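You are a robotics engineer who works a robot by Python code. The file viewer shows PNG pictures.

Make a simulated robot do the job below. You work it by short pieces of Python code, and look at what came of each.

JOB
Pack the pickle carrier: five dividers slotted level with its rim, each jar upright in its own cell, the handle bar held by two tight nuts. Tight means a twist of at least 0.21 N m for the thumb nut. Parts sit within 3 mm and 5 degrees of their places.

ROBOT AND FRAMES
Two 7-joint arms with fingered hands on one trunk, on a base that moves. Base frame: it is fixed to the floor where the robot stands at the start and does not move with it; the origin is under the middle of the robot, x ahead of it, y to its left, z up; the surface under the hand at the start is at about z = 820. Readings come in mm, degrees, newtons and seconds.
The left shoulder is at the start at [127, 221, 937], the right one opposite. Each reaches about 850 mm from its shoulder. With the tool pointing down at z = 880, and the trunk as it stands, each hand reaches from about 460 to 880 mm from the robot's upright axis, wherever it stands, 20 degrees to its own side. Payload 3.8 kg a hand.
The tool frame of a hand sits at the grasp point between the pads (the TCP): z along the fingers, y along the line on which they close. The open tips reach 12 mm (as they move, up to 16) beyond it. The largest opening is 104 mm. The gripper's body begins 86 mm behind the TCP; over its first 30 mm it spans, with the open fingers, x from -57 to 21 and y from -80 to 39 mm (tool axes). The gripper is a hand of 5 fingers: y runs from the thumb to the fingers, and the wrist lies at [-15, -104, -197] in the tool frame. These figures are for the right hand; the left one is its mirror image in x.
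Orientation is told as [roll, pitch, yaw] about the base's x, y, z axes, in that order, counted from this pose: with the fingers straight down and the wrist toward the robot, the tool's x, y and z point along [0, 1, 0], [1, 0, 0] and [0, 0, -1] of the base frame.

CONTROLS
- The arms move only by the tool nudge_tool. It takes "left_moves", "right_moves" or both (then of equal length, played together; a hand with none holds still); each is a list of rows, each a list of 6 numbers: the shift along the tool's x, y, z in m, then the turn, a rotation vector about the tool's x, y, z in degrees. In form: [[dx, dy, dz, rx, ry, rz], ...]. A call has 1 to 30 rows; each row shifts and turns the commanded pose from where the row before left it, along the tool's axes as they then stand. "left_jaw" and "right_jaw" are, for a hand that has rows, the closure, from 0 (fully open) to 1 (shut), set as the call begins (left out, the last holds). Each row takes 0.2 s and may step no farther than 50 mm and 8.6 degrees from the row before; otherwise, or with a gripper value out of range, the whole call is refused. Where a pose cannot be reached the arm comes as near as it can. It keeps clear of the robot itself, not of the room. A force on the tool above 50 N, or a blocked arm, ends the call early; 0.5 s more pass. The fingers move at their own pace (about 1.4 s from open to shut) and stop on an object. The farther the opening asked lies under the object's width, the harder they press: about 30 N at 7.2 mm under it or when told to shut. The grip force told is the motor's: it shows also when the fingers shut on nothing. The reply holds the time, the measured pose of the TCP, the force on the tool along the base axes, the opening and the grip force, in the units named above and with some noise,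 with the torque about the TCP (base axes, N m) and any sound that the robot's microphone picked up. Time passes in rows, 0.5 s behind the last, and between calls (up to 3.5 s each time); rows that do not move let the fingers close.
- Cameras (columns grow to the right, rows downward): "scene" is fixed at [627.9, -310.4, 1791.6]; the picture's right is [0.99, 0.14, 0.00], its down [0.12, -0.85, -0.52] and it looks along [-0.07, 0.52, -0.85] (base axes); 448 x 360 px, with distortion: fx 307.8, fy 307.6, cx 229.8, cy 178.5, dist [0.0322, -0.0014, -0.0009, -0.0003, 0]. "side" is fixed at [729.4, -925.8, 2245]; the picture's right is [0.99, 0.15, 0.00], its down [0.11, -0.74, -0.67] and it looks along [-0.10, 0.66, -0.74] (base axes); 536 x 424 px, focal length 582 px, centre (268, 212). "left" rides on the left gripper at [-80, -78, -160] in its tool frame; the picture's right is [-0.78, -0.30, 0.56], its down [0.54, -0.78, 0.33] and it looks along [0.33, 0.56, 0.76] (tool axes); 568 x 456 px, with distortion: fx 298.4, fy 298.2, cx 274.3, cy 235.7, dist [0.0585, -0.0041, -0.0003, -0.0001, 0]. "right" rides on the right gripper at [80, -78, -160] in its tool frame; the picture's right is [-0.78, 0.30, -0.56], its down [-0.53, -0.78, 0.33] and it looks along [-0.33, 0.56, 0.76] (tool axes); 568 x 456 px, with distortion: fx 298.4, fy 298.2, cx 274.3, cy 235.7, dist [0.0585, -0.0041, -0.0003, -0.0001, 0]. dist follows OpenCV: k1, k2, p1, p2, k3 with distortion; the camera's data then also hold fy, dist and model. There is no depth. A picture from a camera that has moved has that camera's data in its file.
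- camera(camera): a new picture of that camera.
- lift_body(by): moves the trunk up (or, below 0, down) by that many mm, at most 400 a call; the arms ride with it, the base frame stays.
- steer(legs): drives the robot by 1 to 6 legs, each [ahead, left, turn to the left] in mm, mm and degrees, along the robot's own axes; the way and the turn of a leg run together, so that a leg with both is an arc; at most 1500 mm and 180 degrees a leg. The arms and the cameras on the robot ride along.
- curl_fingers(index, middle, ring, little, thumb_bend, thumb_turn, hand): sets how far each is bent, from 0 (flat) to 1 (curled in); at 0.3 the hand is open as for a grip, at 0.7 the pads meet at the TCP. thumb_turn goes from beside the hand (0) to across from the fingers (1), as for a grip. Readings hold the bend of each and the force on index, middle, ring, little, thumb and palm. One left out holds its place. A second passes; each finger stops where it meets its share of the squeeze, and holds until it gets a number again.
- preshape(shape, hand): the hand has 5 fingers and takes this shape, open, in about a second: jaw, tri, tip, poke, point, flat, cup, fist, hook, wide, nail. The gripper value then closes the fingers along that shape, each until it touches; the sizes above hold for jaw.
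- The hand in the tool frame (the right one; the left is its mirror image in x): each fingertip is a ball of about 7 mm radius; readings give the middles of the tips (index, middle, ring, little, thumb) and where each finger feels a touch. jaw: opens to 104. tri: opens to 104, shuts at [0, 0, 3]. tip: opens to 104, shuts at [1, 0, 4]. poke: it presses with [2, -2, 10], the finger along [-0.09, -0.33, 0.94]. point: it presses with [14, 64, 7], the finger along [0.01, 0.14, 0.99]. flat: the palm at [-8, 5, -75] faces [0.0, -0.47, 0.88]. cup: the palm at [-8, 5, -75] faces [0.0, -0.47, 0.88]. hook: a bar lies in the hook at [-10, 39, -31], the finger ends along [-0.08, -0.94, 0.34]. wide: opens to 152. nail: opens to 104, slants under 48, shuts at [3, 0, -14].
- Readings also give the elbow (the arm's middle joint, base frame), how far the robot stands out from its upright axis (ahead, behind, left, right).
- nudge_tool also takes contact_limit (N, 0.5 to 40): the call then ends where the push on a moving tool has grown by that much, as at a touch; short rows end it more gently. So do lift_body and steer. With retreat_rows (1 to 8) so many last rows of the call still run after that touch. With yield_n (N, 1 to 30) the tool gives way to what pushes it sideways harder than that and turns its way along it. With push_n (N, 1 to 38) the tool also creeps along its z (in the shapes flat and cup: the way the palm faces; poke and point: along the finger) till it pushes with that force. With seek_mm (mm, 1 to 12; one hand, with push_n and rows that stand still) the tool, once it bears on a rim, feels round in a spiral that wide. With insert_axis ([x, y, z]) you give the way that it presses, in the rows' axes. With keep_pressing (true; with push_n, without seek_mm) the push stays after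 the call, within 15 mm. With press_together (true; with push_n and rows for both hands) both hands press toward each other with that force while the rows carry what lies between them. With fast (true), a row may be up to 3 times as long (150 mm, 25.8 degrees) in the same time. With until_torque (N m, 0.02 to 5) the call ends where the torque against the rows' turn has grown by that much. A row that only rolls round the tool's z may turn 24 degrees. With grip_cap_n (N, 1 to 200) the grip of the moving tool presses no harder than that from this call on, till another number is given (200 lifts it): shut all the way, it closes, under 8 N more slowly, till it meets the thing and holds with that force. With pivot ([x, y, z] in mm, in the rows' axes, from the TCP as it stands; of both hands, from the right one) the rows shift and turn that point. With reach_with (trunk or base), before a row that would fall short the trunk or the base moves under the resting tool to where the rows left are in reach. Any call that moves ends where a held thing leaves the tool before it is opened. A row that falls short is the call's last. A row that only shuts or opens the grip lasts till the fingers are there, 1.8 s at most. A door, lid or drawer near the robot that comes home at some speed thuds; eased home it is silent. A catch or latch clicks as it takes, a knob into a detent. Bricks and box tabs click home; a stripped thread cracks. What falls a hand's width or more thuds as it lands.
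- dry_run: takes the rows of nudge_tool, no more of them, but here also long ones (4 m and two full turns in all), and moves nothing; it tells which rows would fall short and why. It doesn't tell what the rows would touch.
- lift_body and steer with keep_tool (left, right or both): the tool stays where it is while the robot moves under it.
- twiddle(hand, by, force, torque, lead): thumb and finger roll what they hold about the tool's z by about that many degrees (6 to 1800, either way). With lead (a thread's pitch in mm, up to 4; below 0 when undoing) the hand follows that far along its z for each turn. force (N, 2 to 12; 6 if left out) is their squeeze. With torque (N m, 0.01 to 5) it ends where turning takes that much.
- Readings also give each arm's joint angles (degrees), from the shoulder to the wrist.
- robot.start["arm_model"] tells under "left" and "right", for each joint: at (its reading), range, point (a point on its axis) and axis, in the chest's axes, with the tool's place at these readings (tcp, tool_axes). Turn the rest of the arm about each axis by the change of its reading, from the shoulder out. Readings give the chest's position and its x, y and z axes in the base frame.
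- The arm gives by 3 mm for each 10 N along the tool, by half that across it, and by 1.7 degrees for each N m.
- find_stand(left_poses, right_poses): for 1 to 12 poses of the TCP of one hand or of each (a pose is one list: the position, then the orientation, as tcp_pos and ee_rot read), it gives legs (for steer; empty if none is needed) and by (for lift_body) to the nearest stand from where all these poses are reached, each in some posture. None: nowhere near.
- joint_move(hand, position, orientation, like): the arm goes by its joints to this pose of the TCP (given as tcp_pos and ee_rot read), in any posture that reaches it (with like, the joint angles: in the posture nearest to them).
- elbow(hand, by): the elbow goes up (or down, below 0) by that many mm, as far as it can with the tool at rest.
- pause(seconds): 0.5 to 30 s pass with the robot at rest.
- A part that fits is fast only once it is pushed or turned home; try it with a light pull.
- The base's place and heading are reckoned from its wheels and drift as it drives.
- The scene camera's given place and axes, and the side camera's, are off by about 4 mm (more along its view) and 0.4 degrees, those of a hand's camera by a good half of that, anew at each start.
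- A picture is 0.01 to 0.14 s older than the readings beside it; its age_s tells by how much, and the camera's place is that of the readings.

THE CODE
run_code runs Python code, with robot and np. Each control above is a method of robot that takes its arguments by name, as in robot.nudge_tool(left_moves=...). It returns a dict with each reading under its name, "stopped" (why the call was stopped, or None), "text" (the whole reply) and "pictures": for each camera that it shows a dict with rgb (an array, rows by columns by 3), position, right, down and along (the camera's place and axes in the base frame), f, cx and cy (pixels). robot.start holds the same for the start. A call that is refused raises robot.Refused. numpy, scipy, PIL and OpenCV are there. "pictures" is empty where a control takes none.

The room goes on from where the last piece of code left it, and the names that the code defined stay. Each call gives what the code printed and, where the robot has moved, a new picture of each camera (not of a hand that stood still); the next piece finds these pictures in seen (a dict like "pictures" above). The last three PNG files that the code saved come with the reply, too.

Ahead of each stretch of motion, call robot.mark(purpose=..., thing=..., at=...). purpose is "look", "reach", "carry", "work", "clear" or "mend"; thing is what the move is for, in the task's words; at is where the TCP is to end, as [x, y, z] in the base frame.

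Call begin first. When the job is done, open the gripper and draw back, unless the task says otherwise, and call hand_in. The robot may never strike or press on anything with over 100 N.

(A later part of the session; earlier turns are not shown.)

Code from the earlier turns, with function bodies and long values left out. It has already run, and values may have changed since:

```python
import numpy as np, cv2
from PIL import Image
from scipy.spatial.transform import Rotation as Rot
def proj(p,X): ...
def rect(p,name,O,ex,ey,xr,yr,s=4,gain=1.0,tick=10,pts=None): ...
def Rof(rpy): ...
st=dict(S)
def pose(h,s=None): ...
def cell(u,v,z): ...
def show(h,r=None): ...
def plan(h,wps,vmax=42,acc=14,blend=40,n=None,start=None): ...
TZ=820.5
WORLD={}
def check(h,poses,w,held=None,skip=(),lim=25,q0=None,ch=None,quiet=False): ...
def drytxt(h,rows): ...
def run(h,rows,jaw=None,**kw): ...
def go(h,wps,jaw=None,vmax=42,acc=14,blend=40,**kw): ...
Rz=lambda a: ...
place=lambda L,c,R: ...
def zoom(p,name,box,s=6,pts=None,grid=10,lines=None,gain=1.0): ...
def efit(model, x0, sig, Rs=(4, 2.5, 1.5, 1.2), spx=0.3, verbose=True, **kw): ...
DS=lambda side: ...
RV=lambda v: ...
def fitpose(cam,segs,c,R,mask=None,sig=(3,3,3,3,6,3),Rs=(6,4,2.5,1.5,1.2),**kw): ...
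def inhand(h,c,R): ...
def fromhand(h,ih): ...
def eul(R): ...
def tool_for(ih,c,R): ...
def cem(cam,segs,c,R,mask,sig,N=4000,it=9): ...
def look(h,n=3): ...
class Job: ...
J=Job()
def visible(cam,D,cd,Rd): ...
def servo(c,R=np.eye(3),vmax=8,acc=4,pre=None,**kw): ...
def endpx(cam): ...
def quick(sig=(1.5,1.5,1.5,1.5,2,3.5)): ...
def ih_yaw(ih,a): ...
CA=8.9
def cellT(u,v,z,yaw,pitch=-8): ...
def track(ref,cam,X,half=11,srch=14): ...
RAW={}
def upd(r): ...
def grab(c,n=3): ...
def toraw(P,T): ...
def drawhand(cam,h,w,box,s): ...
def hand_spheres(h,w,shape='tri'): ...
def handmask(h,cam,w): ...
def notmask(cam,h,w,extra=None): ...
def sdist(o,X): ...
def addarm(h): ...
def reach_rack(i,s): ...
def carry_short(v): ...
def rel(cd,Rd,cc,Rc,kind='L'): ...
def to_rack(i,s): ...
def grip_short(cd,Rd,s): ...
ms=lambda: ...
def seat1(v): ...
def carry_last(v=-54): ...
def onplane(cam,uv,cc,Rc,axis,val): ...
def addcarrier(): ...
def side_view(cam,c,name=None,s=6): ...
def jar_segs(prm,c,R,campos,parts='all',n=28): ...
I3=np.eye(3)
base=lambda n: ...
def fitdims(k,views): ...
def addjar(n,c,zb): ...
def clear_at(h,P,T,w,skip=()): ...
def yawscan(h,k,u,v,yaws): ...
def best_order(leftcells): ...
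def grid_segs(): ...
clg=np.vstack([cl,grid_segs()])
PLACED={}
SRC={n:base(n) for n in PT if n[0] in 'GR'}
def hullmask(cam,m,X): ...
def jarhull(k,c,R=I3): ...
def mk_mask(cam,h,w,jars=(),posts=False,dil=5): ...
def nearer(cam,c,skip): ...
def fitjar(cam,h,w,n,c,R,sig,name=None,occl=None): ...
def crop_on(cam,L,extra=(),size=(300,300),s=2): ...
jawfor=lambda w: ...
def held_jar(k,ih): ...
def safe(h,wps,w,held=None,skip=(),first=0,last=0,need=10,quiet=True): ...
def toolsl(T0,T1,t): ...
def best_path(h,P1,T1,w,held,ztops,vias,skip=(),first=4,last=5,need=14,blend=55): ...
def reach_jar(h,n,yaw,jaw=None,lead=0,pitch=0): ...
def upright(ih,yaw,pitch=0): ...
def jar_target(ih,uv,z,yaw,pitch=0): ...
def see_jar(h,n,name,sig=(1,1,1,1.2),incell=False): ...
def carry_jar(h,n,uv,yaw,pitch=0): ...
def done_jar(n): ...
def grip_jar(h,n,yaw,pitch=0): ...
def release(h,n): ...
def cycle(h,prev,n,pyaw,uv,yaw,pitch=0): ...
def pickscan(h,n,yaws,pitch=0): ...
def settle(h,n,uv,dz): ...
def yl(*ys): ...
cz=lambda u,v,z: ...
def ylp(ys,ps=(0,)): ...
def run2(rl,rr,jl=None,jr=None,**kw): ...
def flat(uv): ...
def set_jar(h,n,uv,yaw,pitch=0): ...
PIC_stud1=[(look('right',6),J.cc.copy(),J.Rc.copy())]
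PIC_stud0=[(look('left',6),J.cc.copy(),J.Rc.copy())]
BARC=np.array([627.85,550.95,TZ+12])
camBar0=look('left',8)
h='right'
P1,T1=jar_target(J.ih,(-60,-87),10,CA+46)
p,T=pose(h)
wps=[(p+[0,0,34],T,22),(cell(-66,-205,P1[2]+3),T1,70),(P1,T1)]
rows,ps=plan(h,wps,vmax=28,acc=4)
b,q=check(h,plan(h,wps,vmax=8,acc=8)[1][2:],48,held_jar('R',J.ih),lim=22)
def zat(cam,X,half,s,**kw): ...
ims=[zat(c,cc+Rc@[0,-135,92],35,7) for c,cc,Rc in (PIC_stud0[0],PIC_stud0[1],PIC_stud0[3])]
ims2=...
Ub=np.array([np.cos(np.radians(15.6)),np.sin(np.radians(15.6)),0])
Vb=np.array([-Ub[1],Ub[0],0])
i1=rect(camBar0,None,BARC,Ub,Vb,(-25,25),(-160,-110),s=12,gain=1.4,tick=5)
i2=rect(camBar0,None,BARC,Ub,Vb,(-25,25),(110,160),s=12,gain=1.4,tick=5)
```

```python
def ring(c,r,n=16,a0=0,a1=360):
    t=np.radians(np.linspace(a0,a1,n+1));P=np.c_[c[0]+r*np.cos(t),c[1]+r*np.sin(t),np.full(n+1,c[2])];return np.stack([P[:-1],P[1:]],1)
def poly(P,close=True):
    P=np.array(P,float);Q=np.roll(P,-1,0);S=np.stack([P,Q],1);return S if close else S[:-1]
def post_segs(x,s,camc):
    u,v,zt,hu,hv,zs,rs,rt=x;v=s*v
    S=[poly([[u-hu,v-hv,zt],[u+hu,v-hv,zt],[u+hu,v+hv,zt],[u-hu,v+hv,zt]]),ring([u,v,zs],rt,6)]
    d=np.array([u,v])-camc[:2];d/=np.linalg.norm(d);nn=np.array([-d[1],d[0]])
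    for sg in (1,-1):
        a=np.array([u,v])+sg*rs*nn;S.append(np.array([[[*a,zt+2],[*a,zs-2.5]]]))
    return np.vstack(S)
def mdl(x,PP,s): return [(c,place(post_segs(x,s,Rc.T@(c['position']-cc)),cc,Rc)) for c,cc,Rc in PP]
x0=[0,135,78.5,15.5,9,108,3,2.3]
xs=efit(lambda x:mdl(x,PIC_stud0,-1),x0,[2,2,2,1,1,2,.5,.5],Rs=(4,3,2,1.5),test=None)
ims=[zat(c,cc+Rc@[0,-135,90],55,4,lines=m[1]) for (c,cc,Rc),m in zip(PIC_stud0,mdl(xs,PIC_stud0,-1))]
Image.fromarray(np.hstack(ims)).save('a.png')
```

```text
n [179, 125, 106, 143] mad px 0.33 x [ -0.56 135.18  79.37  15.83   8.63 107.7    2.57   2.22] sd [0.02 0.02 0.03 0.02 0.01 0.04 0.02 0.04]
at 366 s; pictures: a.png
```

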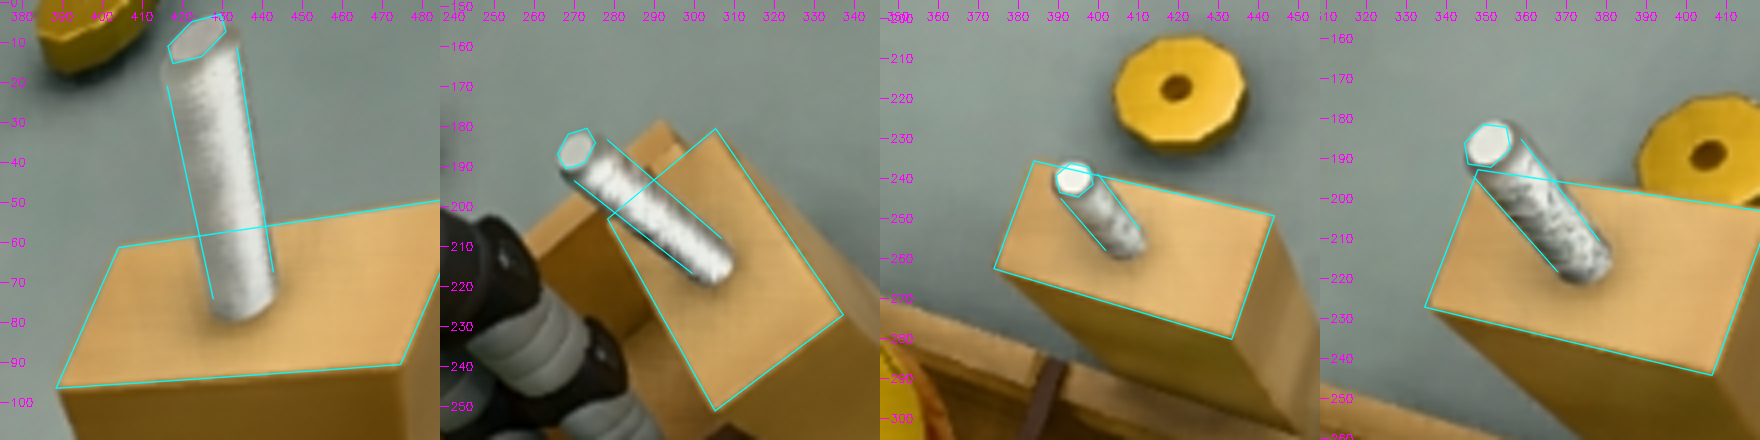

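```python
def bar_segs(hw,hl,th,hr,hs,camb):
    S=[poly([[-hw,-hl,0],[hw,-hl,0],[hw,hl,0],[-hw,hl,0]])]
    if camb[0]<-hw: S.append(poly([[-hw,-hl,0],[-hw,-hl,-th],[-hw,hl,-th],[-hw,hl,0]],False))
    for s in (1,-1): S.append(ring([0,s*hs,0],hr*1.012,10))
    return np.vstack(S)
hm=handmask('left',camBar0,48).astype(np.uint8);mk=lambda q:hm[int(round(q[1])),int(round(q[0]))]==0
def mb(x):
    c=np.array([x[0],x[1],x[2]]);R=Rz(x[3])@RV([x[8],x[9],0]);return [(camBar0,place(bar_segs(x[4],x[5],x[6],x[7],135.1,R.T@(camBar0['position']-c)),c,R),mk)]
xb=efit(mb,[628,551,832,15.6,14,149,10.5,3.8,0,0],[3,3,3,1,1,2,2,.5,.3,.3],Rs=(3,2,1.5,1.2),test=None,trim=.4)
zoom(camBar0,'a.png',(150,140,568,420),3,lines=mb(xb)[0][1])
def nut_segs(c,r,ph,hgt,camp,hr=2.9,R=None):
    R=I3 if R is None else R;t=np.radians(ph+36*np.arange(10));P=np.c_[r*np.cos(t),r*np.sin(t),np.zeros(10)]
    S=[poly(P),ring([0,0,0],hr,6)];cb=R.T@(camp-c)
    for a,b in poly(P):
        m=(a+b)/2
        if (cb-m)@m/np.linalg.norm(m)>.12*np.linalg.norm(cb): S.append(np.array([[a-[0,0,hgt],b-[0,0,hgt]]]))
    return place(np.vstack(S),c,R)
ims=[]
NUT={}
for nm,c0,cams in (('A',[518.1,227.6,832],[PIC_stud0[1][0],PIC_stud0[2][0]]),('B',[629.5,102.3,832],[PIC_stud0[2][0],PIC_stud0[3][0],PIC_stud0[1][0]])):
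    best=None
    for ph in (0,9,18,27):
        f=lambda x:[(cm,nut_segs(x[:3]+(x[6:8]@np.eye(3)[:2] if i else 0),x[3],x[4],x[5],cm['position'])) for i,cm in enumerate(cams)]
        x=efit(f,[*c0,14,ph,11,0,0],[3,3,1,1,10,2,1,1],Rs=(4,3,2,1.5,1.2),test=None,trim=.8)
    NUT[nm]=x
    ims+=[zat(m[0],x[:3],30,6,lines=m[1]) for m in f(x)]
Image.fromarray(np.hstack(ims)).save('b.png')
```

```text
n [530] mad px 0.05 x [628.43 550.74 831.63  15.45  13.93 150.01  11.49   3.98  -0.01  -0.49] sd [0.14 0.14 0.26 0.04 0.05 0.1  0.3  0.05 0.13 0.43]
n [64, 49] mad px 0.17 x [517.53 227.7  832.71  14.02 -12.6    9.34  -0.76   0.6 ] sd [0.66 0.15 1.26 0.08 0.88 0.26 0.25 0.26]
n [61, 49] mad px 0.45 x [517.74 227.71 831.99  14.05   9.33  10.97  -0.08   0.03] sd [0.09 0.08 0.   0.06 1.3  0.55 0.2  0.14]
n [65, 48] mad px 0.16 x [517.58 227.68 832.63  14.02  23.3    9.4   -0.81   0.61] sd [0.63 0.14 1.19 0.08 0.86 0.24 0.24 0.25]
n [64, 48] mad px 0.14 x [517.56 227.69 832.65  14.02  23.19   9.31  -0.79   0.6 ] sd [0.64 0.14 1.21 0.08 0.87 0.24 0.24 0.25]
n [38, 44, 41] mad px 0.21 x [627.17 103.31 834.36  14.41  -2.55   8.93  -0.13  -0.72] sd [0.44 0.45 0.59 0.08 1.43 0.13 0.18 0.15]
Traceback (most recent call last):
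  File "code132", line 24, in <module>
    x=efit(f,[*c0,14,ph,11,0,0],[3,3,1,1,10,2,1,1],Rs=(4,3,2,1.5,1.2),test=None,trim=.8)
  File "code21", line 41, in efit
    s=least_squares(rs,x,loss='cauchy',f_scale=max(1.5,Rr),x_scale=sig);x=s.x
  File "code21", line 38, in rs
    i=e[:,0].astype(int);X=m[1][i,0]+e[:,1:2]*(m[1][i,1]-m[1][i,0])
                           ~~~~^^^^^
IndexError: index 20 is out of bounds for axis 0 with size 20
at 366 s; pictures: a.png
```

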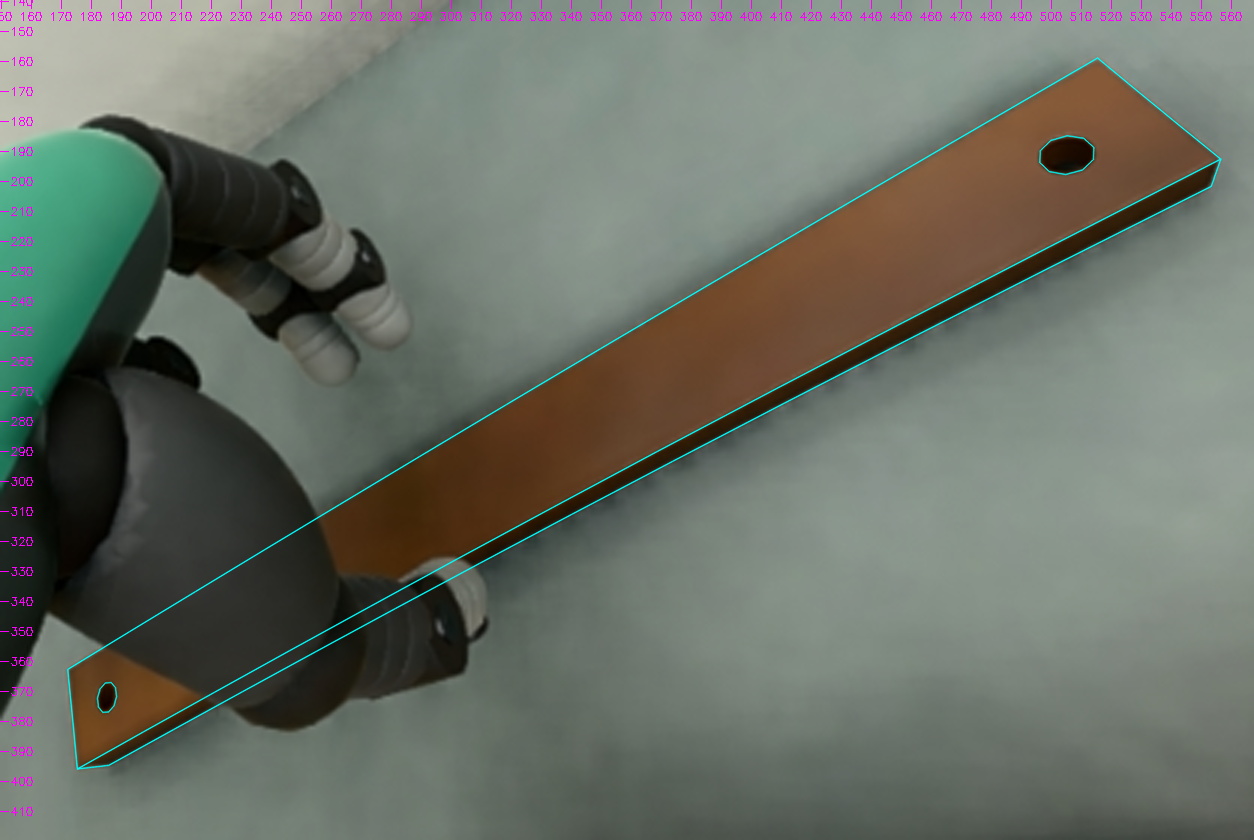

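```python
h='right'
if release(h,'R2'):
    NB=np.array([628.5,102.8,TZ+11]);Tn=Rof([0,0,51.5])
    rows=best_path(h,NB+[0,0,42],Tn,55,None,(965,990,1015,1040),[[],[cell(-70,-200,0)],[cell(-50,-220,0)]])
    if rows:
        robot.mark(purpose='reach',thing='thumb nut',at=NB.round().tolist())
        r=run(h,rows);show(h);addarm('right')
camN=look('right',8);zoom(camN,'a.png',(190,220,370,400),5)
# where would the bar's ends show in the left picture for different grip offsets
cam=look('left',2);P,T=pose('left');Lg=[]
for off in (0,10,16):
    for s in (1,-1):
        Lg.append(ring([s*135-off,-1,0.5],4,10).reshape(-1,3)@T.T+P)
    Lg.append(np.array([[-150-off,-15,.5],[-150-off,13,.5],[150-off,13,.5],[150-off,-15,.5],[-150-off,-15,.5]])@T.T+P)
zoom(cam,'b.png',(0,0,568,456),2,lines=Lg)
```

```text
path z 990 n 15 clear 21.9 stud-1
right pos [627.9, 102.5, 872.0] rot [-0.1, -0.1, 51.6] F [0.4, 0.5, 0.8] M [-0.03, -0.01, -0.01] w 56.5 gf 0.0 ff [0.0, 0.0, 0.1, 0.2, 0.0, 0.0]
   q [89.4, 31.8, -84.5, 89.1, 73.9, -53.1, 11.8] elbow [390.3, -263.0, 1076.0] stopped None
at 371 s; pictures: scene, right, side, a.png, b.png
```

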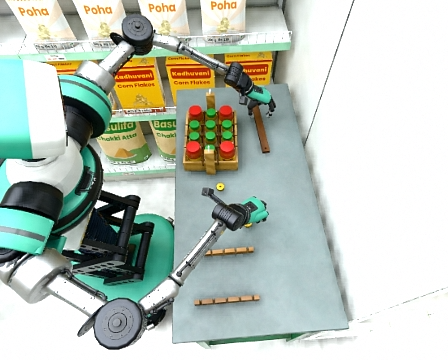

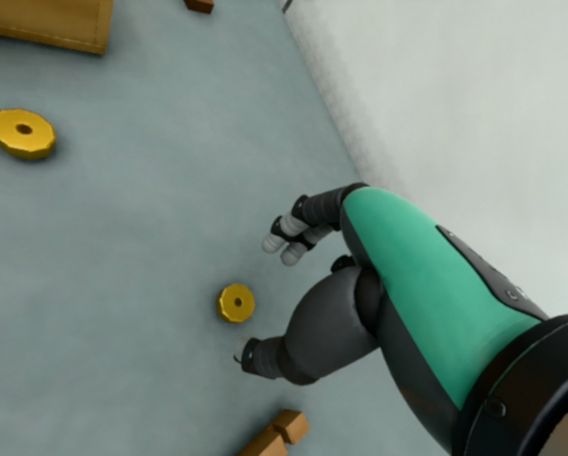

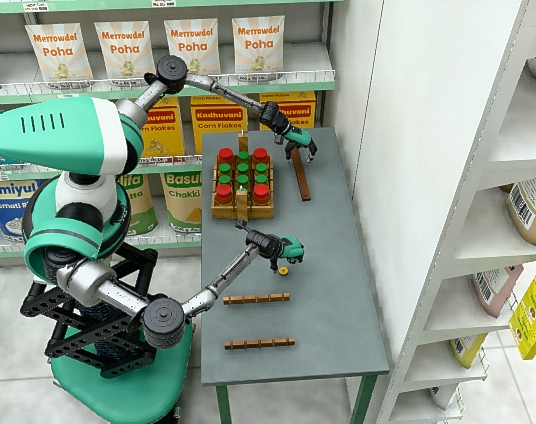

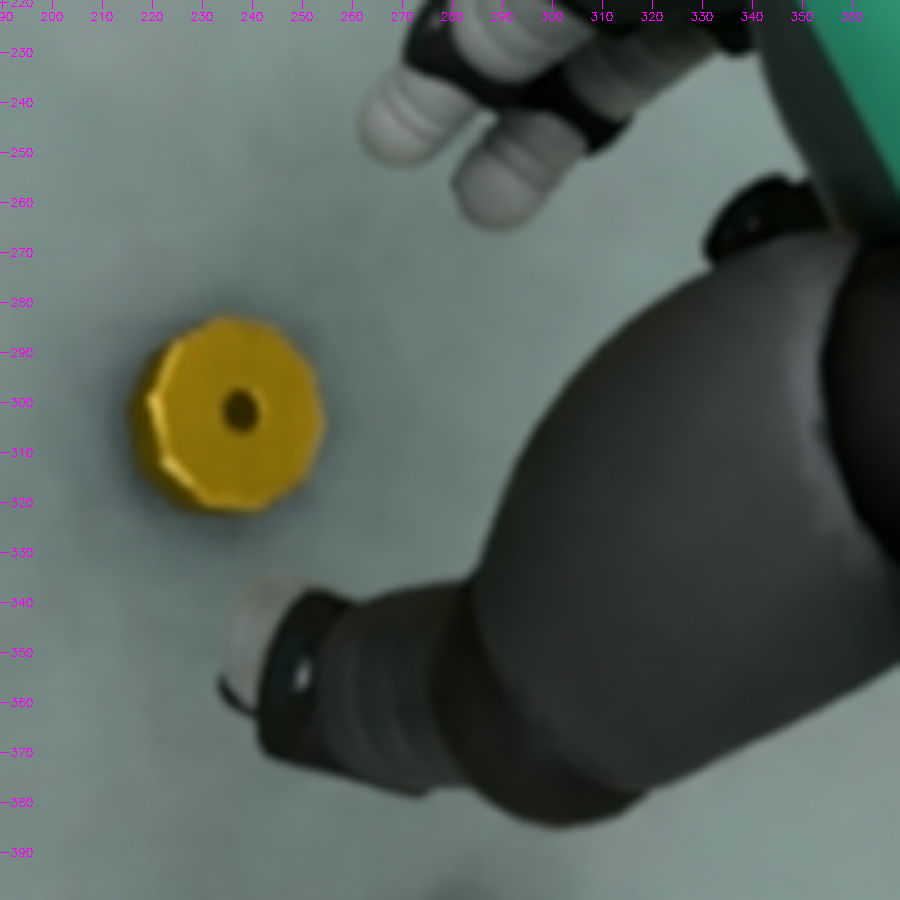

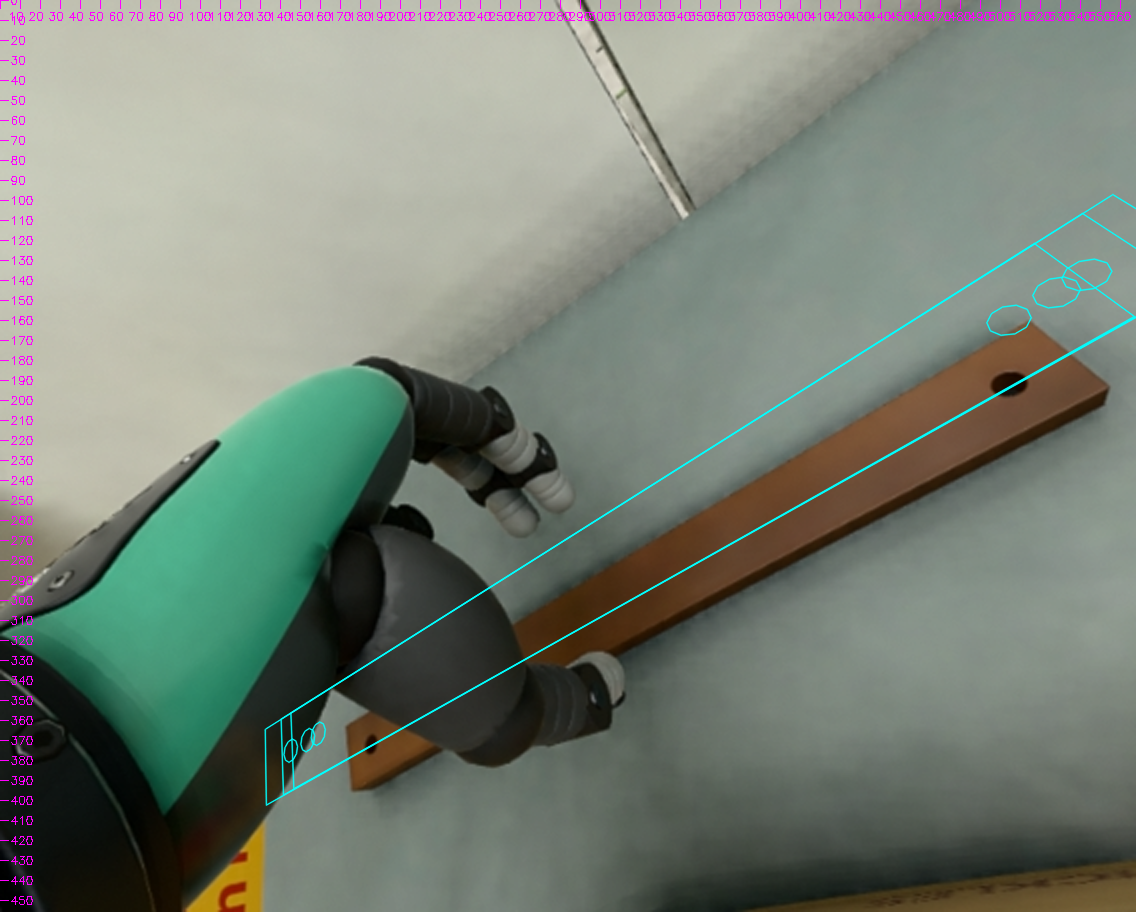

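```python
h='left';BS=lambda c,R,cam:bar_segs(13.95,150,11.7,3.98,135.1,np.array([-100,0,0]))
BSEG=BS(0,0,0)
cam=look(h,4);hm=handmask(h,cam,48).astype(np.uint8);mk=lambda q:hm[int(round(q[1])),int(round(q[0]))]==0
cb,Rb=fitpose(cam,BSEG,np.array(xb[:3]),Rz(xb[3]),mk,sig=(2,2,2,.3,.3,1),Rs=(2,1.5,1.2),test=None,trim=.4)
Tb=Rof([0,0,eul(Rb)[2]]);G=np.array([cb[0],cb[1],829.5])+Tb@[0,1.3,0]
robot.mark(purpose='reach',thing='handle bar',at=(G+[0,0,3]).round().tolist())
r=go(h,[(G+[0,0,20],Tb,8),(G,Tb)],jaw=jawfor(42),vmax=5,acc=4,contact_limit=2.5);show(h)
cam=look(h,4);cb,Rb=fitpose(cam,BSEG,cb,Rb,mk,sig=(2,2,2,.3,.3,1),Rs=(3,2,1.5,1.2),test=None,trim=.4)
ih=inhand(h,cb,Rb);print(ih[0],eul(Rb),st['left_ee_rot'],RAW['left_fingertips'])
zoom(cam,'a.png',(130,100,568,420),3,lines=place(BSEG,cb,Rb))
```

```text
n [537] mad px 0.06 x [ 0.14 -0.25 -0.16  0.17 -0.75  0.06] sd [0.03 0.08 0.08 0.06 0.1  0.02]
STOPPED stopped in row 10 (left hand): the force on the tool changed by as much as was asked; the commanded pose now lies on the row's line, as far along as the tool got
left pos [628.6, 550.5, 831.6] rot [0.1, 0.0, 15.4] F [0.7, 0.5, 0.4] M [0.01, 0.04, -0.02] w 44.2 gf 0.0 ff [0.0, 0.1, 0.0, 0.1, 1.0, 0.1]
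   q [-53.9, 120.6, 35.2, 81.2, 83.3, -29.8, 41.2] elbow [229.4, 539.9, 1172.3] stopped stopped in row 10 (left hand): the force on the tool changed by as much as was asked; the commanded pose now lies on the row's line, as far along as the tool got
n [442] mad px 0.30 x [-4.37  5.58  9.24 -1.21 -1.04 -0.83] sd [0.17 0.1  0.39 0.19 0.15 0.08]
[ 5.58 -4.26 -9.48] [-1.03 -1.79 14.68] [0.081, -0.132, 15.501] [[-8.7, 29.2, 3.2], [8.8, 28.0, 3.7], [25.4, -7.8, -54.8], [37.4, -8.4, -62.2], [-0.4, -30.0, 3.5]]
at 374 s; pictures: scene, left, side, a.png
```

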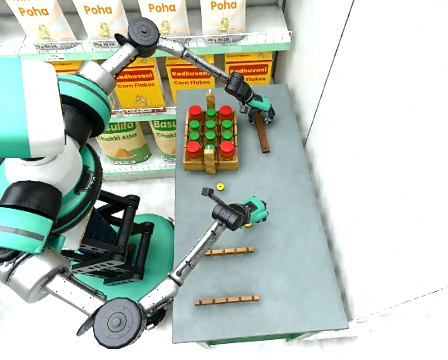

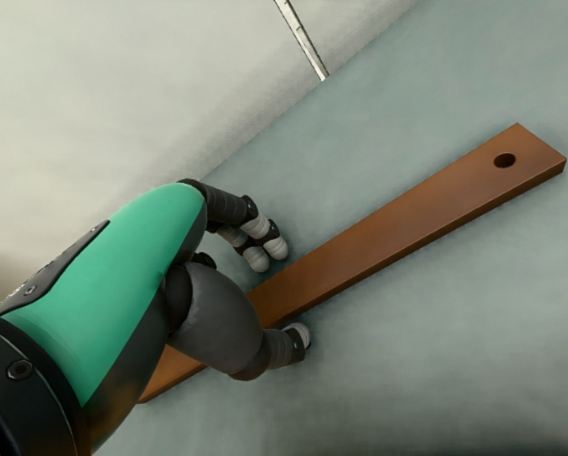

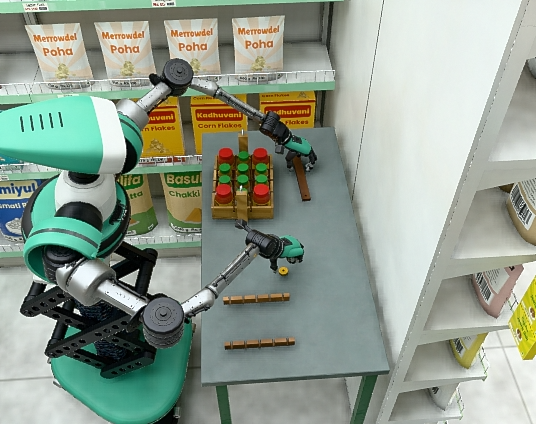

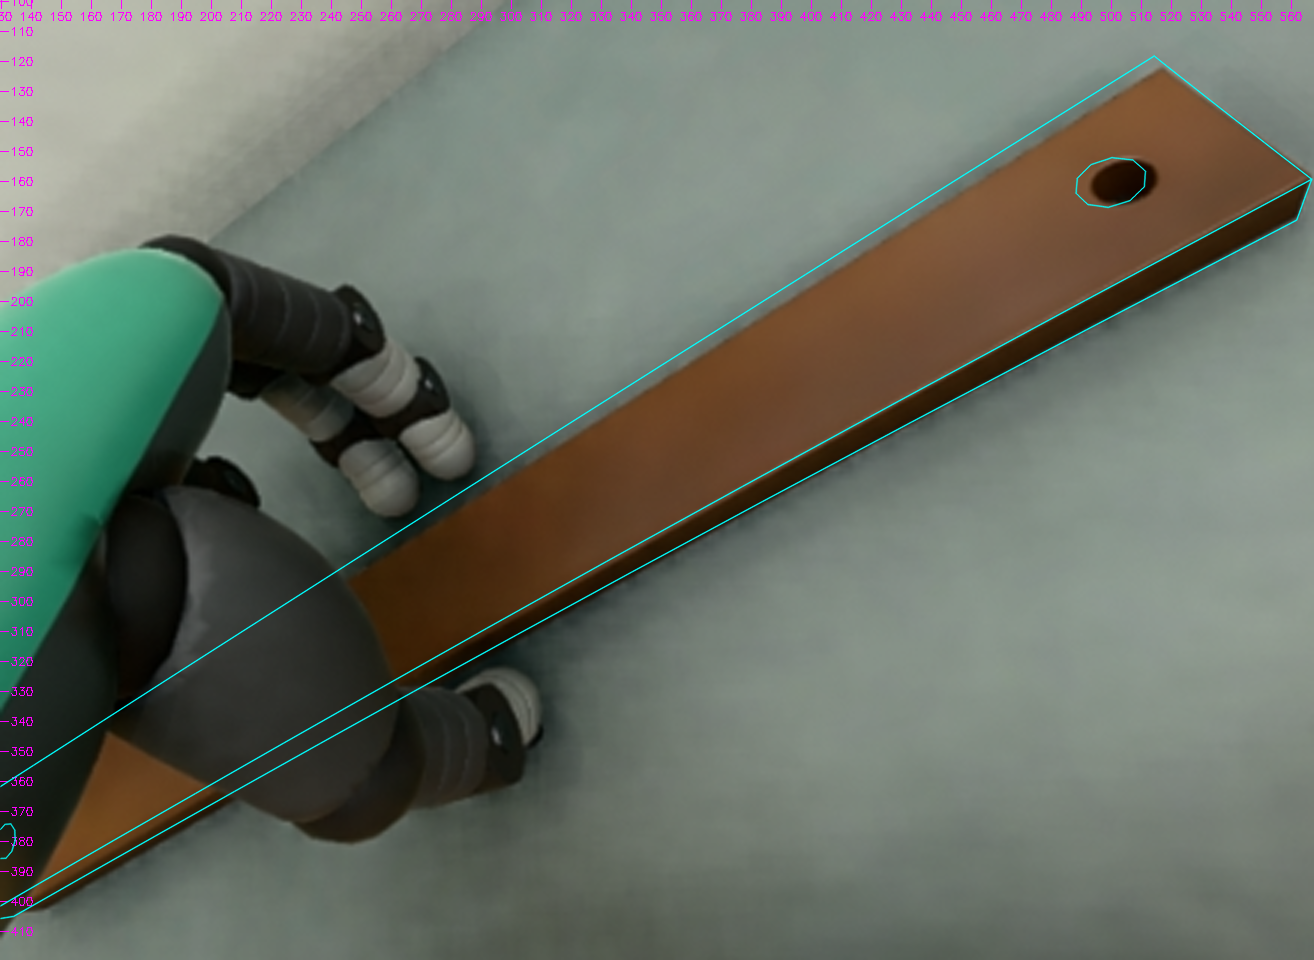

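```python
def barmask(cam):
    m=np.zeros((456,568),np.uint8)
    cv2.fillPoly(m,[np.array([[0,300],[180,172],[260,195],[295,245],[288,272],[268,284],[262,318],[305,316],[316,335],[310,366],[250,388],[205,369],[166,347],[150,385],[137,406],[100,456],[0,456]],np.int32)],1)
    m=cv2.dilate(m,np.ones((5,5),np.uint8));return lambda q:m[int(round(q[1])),int(round(q[0]))]==0
def fitbar(cam,c,R,sig=(1.5,1.5,1,.5,.5,.6),verbose=True):
    mk=barmask(cam);piv=np.array([0,-70,0.]);D=BSEG-piv
    cp,R=cem(cam,D,c+R@piv,R,mk,list(sig),N=3000,it=10)
    cp,R=fitpose(cam,D,cp,R,mk,sig=(2,2,2,1,1,1),Rs=(1.5,1.2,1.),test=None,trim=.4,verbose=verbose)
    return cp-R@piv,R
cb,Rb=fitbar(cam,np.array(xb[:3]),Rz(xb[3]));print(cb,eul(Rb),inhand(h,cb,Rb)[0])
run(h,[[0]*6],jaw=1.0,grip_cap_n=15);upd(robot.curl_fingers(ring=1.0,hand=h));show(h);print(RAW['left_fingertips'],RAW.get('left_touch'))
cam=look(h,6);cb,Rb=fitbar(cam,cb,Rb,(2,1,1,.5,.5,1.5));IHB=inhand(h,cb,Rb);print(cb,eul(Rb),IHB[0],st['left_ee_rot'])
zoom(cam,'a.png',(130,100,568,420),3,lines=place(BSEG,cb,Rb));camB1=cam
```

```text
n [545] mad px 0.05 x [ 0.14 -0.22 -0.36  0.06 -0.18  0.03] sd [0.05 0.07 0.12 0.11 0.08 0.04]
[626.55 550.28 831.11] [ 0.05 -0.68 15.63] [ 0.33 -1.88  0.08]
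left pos [628.4, 550.8, 832.3] rot [-0.0, -0.1, 15.4] F [-0.4, -1.3, 3.2] M [-0.06, 0.02, 0.02] w 23.5 gf 15.5 ff [8.0, 6.5, 0.0, 0.1, 15.5, 0.0]
   q [-53.8, 120.4, 35.2, 81.3, 83.1, -29.6, 41.3] elbow [226.3, 544.3, 1175.7] stopped None
[[-7.9, 18.3, 3.8], [8.6, 18.5, 2.8], [25.2, -9.3, -63.5], [36.9, -4.7, -70.0], [-0.2, -19.9, 2.8]] [[-8.9, 13.5, 3.8], [8.9, 11.9, 2.2], None, None, [-0.2, -15.4, 4.3]]
n [551] mad px 0.06 x [ 0.19 -0.2  -0.5   0.04  0.    0.01] sd [0.05 0.07 0.12 0.12 0.08 0.05]
[627.89 550.87 830.43] [ 0.09 -0.22 15.99] [ 0.51 -0.58  0.1 ] [0.018, -0.224, 15.356]
at 377 s; pictures: scene, left, side, a.png
```

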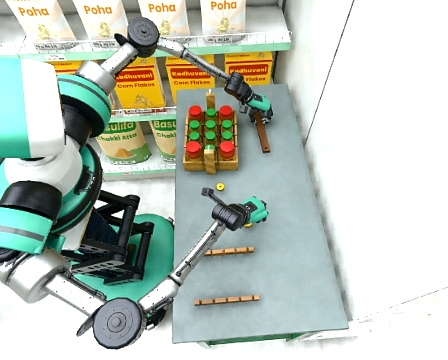

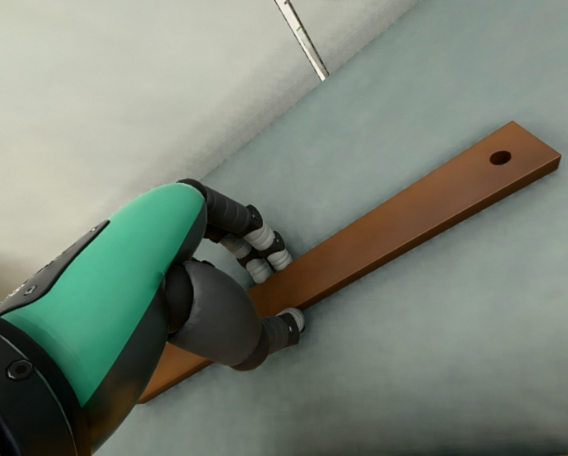

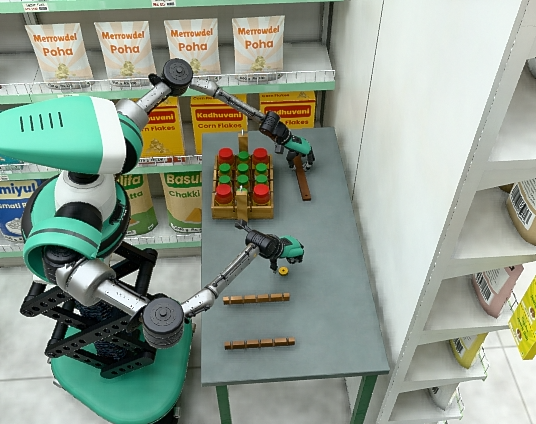

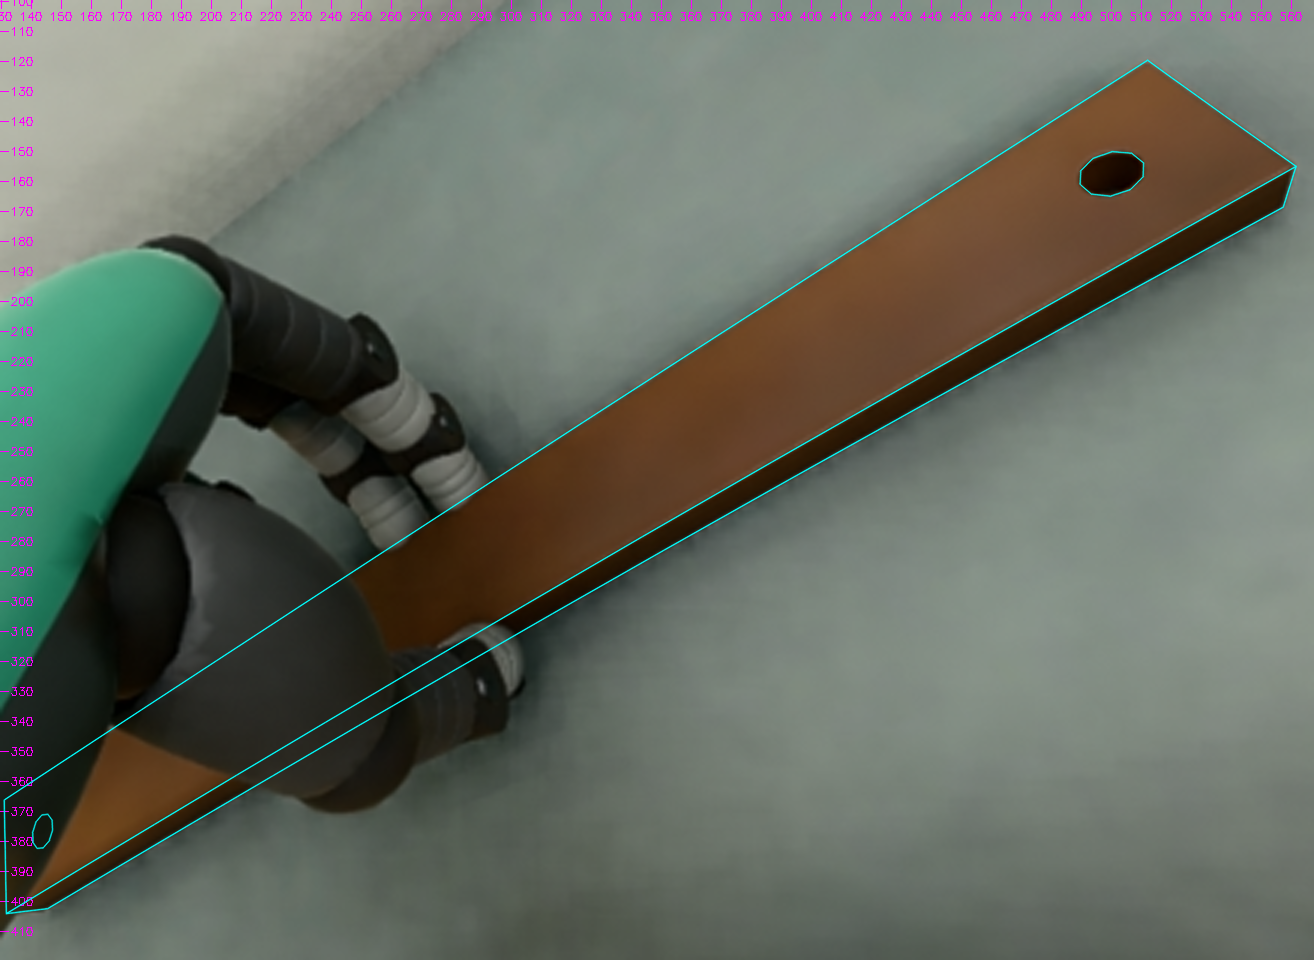

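```python
WORLD.pop('bar',0);J.cc=np.array([452.7,421.1,875.]);J.Rc=Rz(8.65)
def bar_target(ih,z,dx=(0,0),dyaw=0,roll=0): return tool_for(ih,J.cc+J.Rc@[dx[0],dx[1],z+11.7],J.Rc@Rz(dyaw)@RV([roll,0,0]))
P1,T1=bar_target(IHB,107.7+8);p,T=pose(h)
held=np.array([[*(IHB[0]+IHB[1]@[a,b,-6]),7] for a in (-8,8) for b in np.linspace(-144,144,25)])
wps=[(p+[0,0,70],T,45),(P1+(p-P1)*np.array([.42,.42,0])+[0,0,8],toolsl(T,T1,.7),55),(P1,T1)]
rows,ps=plan(h,wps,vmax=26,acc=4);print(len(rows),drytxt(h,rows))
b,q=check(h,plan(h,wps,vmax=8,acc=8)[1][3:],28,held,lim=30)
if min(v[0] for v in b.values())>5 and drytxt(h,rows).startswith('every'):
    robot.mark(purpose='carry',thing='handle bar',at=bar_target(IHB,79.4)[0].round().tolist())
    r=run(h,rows);show(h)
cam=look(h,8);zoom(cam,'a.png',(100,60,568,456),3)
```

```text
19 every row is in reach
38 rows; q [ -1.  78.  30. 134.  70. -84.  41.] elbow [  86.  577. 1075.] margin (10, 4, 37) err 0.0 near {'table': (25.8, 0, (-143, -6, 6)), 'stud1': (6.9, 36, (132, -10, 5)), 'stud-1': (7.0, 37, (-131, 8, 6))}
left pos [454.8, 421.1, 1005.6] rot [-0.3, 0.4, 8.1] F [0.2, 0.7, 0.0] M [0.0, -0.03, 0.01] w 23.7 gf 13.4 ff [7.2, 6.4, 0.1, 0.0, 13.4, 0.1]
   q [-10.6, 81.9, 39.1, 132.7, 72.7, -81.3, 41.6] elbow [84.2, 579.8, 1093.7] stopped None
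at 381 s; pictures: scene, left, side, a.png
```

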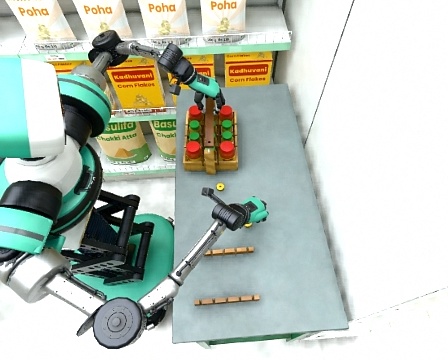

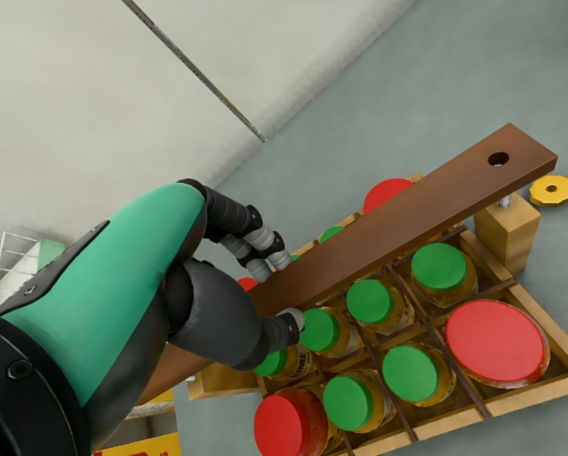

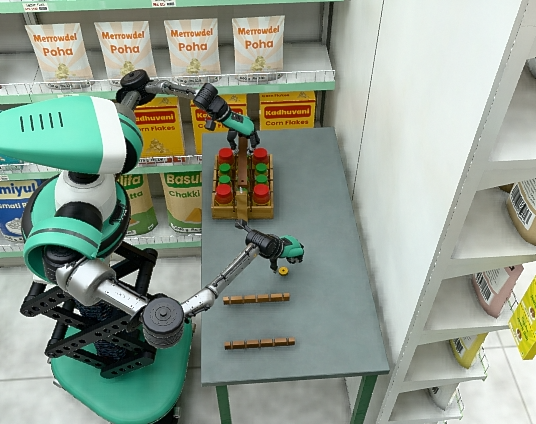

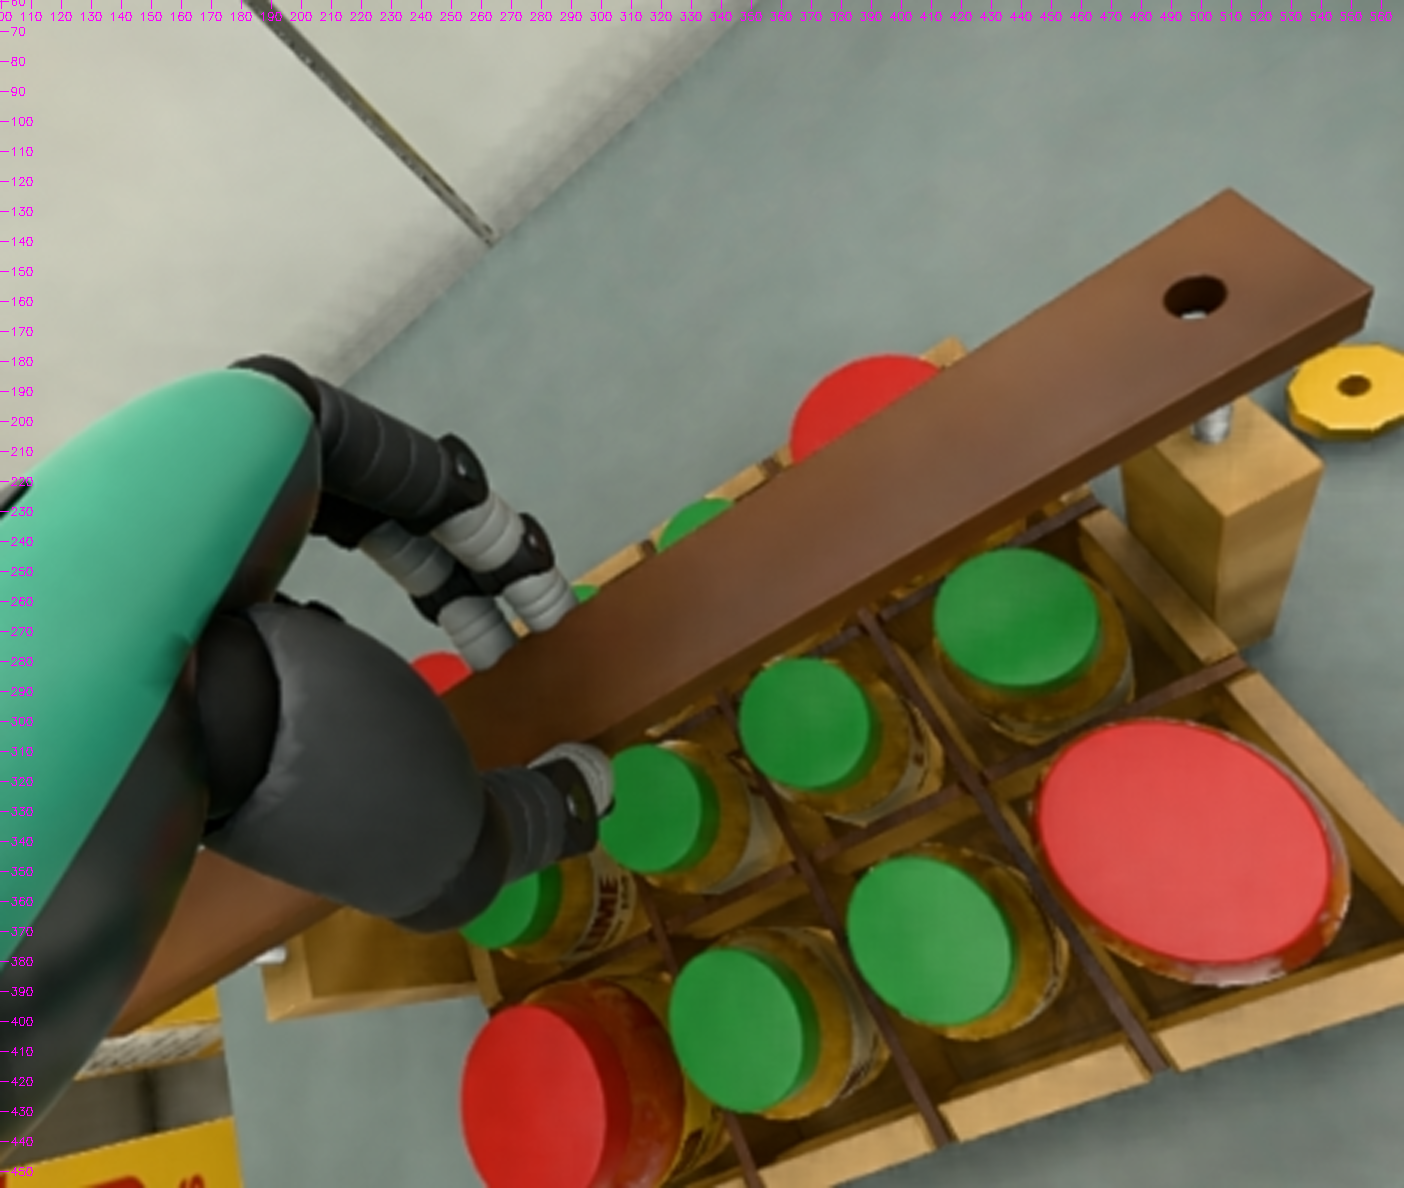

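```python
def postedges(s,hu=15.8,hv=8.65,zt=79.4):
    v=s*135.15;A=np.array([[-hu,v-hv],[hu,v-hv],[hu,v+hv],[-hu,v+hv]]);S=[poly(np.c_[A,np.full(4,zt)])]
    for i in ((0,2,3) if s<0 else (0,1,3)): S.append(np.array([[[*A[i],zt],[*A[i],3]]]))
    return np.vstack(S)
CARP=np.vstack([clg,postedges(1),postedges(-1)])
def see_bar(name='a.png',n=8,sigb=(1,1,1,1.5,2,.6),verbose=False):
    global IHB
    cam=look('left',n);cb,Rb=fromhand('left',IHB);cb,Rb=fitbar(cam,cb,Rb,sigb,verbose);ih=inhand('left',cb,Rb)
    dR=Rot.from_matrix(IHB[1].T@ih[1]).as_rotvec(degrees=True);print('slip',ih[0]-IHB[0],dR);IHB=ih
    m=np.zeros((456,568),np.uint8);hullmask(cam,m,np.array([[a,b,z] for a in (-14,14) for b in np.linspace(-150,150,9) for z in (0,-11.7)])@Rb.T+cb)
    for nn,x in PLACED.items(): hullmask(cam,m,jarhull(nn[0],x,I3))
    m=cv2.dilate(m,np.ones((5,5),np.uint8));m0=barmask(cam);mk=lambda q:m0(q) and m[int(round(q[1])),int(round(q[0]))]==0
    c0,R0=cem(cam,CARP,J.cc,J.Rc,mk,[1.5,1.5,1.5,.2,.2,.3],N=2000,it=8)
    J.cc,J.Rc=fitpose(cam,CARP,c0,R0,mk,sig=(1.5,1.5,1.5,.3,.3,.3),Rs=(1.5,1.2,1.0),verbose=verbose,test=None)
    f=lambda x:J.Rc.T@(cb+Rb@x-J.cc)
    H=[f([0,s*135.1,-11.7])-[0,s*135.15,107.7] for s in (-1,1)];e=eul(J.Rc.T@Rb)
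    print('carrier',J.cc,eul(J.Rc),'\n bar rel',e,'near hole',H[0],'far hole',H[1])
    L=list(place(BSEG,cb,Rb))+list(place(CARP,J.cc,J.Rc))+list(place(np.vstack([ring([0,s*135.15,z],r,10) for s in (1,-1) for z,r in ((79.4,3),(107.7,2.2))]),J.cc,J.Rc))
    if name:
        top=zoom(cam,None,(120,100,568,456),3,lines=L)
        b=np.hstack([zoom(cam,None,(456,140,568,230),6,lines=L),zoom(cam,None,(130,330,242,420),6,lines=L)])
        Image.fromarray(np.vstack([top,b])).save(name)
    J.H=H;J.cb,J.Rb=cb,Rb;return cam
cam=see_bar(verbose=True)
```

```text
n [536] mad px 0.07 x [-0.16 -0.05  0.31  0.33  0.48  0.12] sd [0.07 0.08 0.16 0.16 0.09 0.06]
slip [-0.08  0.66  1.48] [0.53 0.54 0.33]
n [758] mad px 0.23 x [ 0.06  0.07  0.56 -0.09 -0.05 -0.05] sd [0.01 0.02 0.06 0.03 0.03 0.01]
carrier [452.32 420.99 875.28] [-0.07 -0.06  8.63] 
 bar rel [0.35 0.85 0.36] near hole [3.93 0.66 7.23] far hole [2.28 0.55 8.9 ]
at 381 s; pictures: a.png
```

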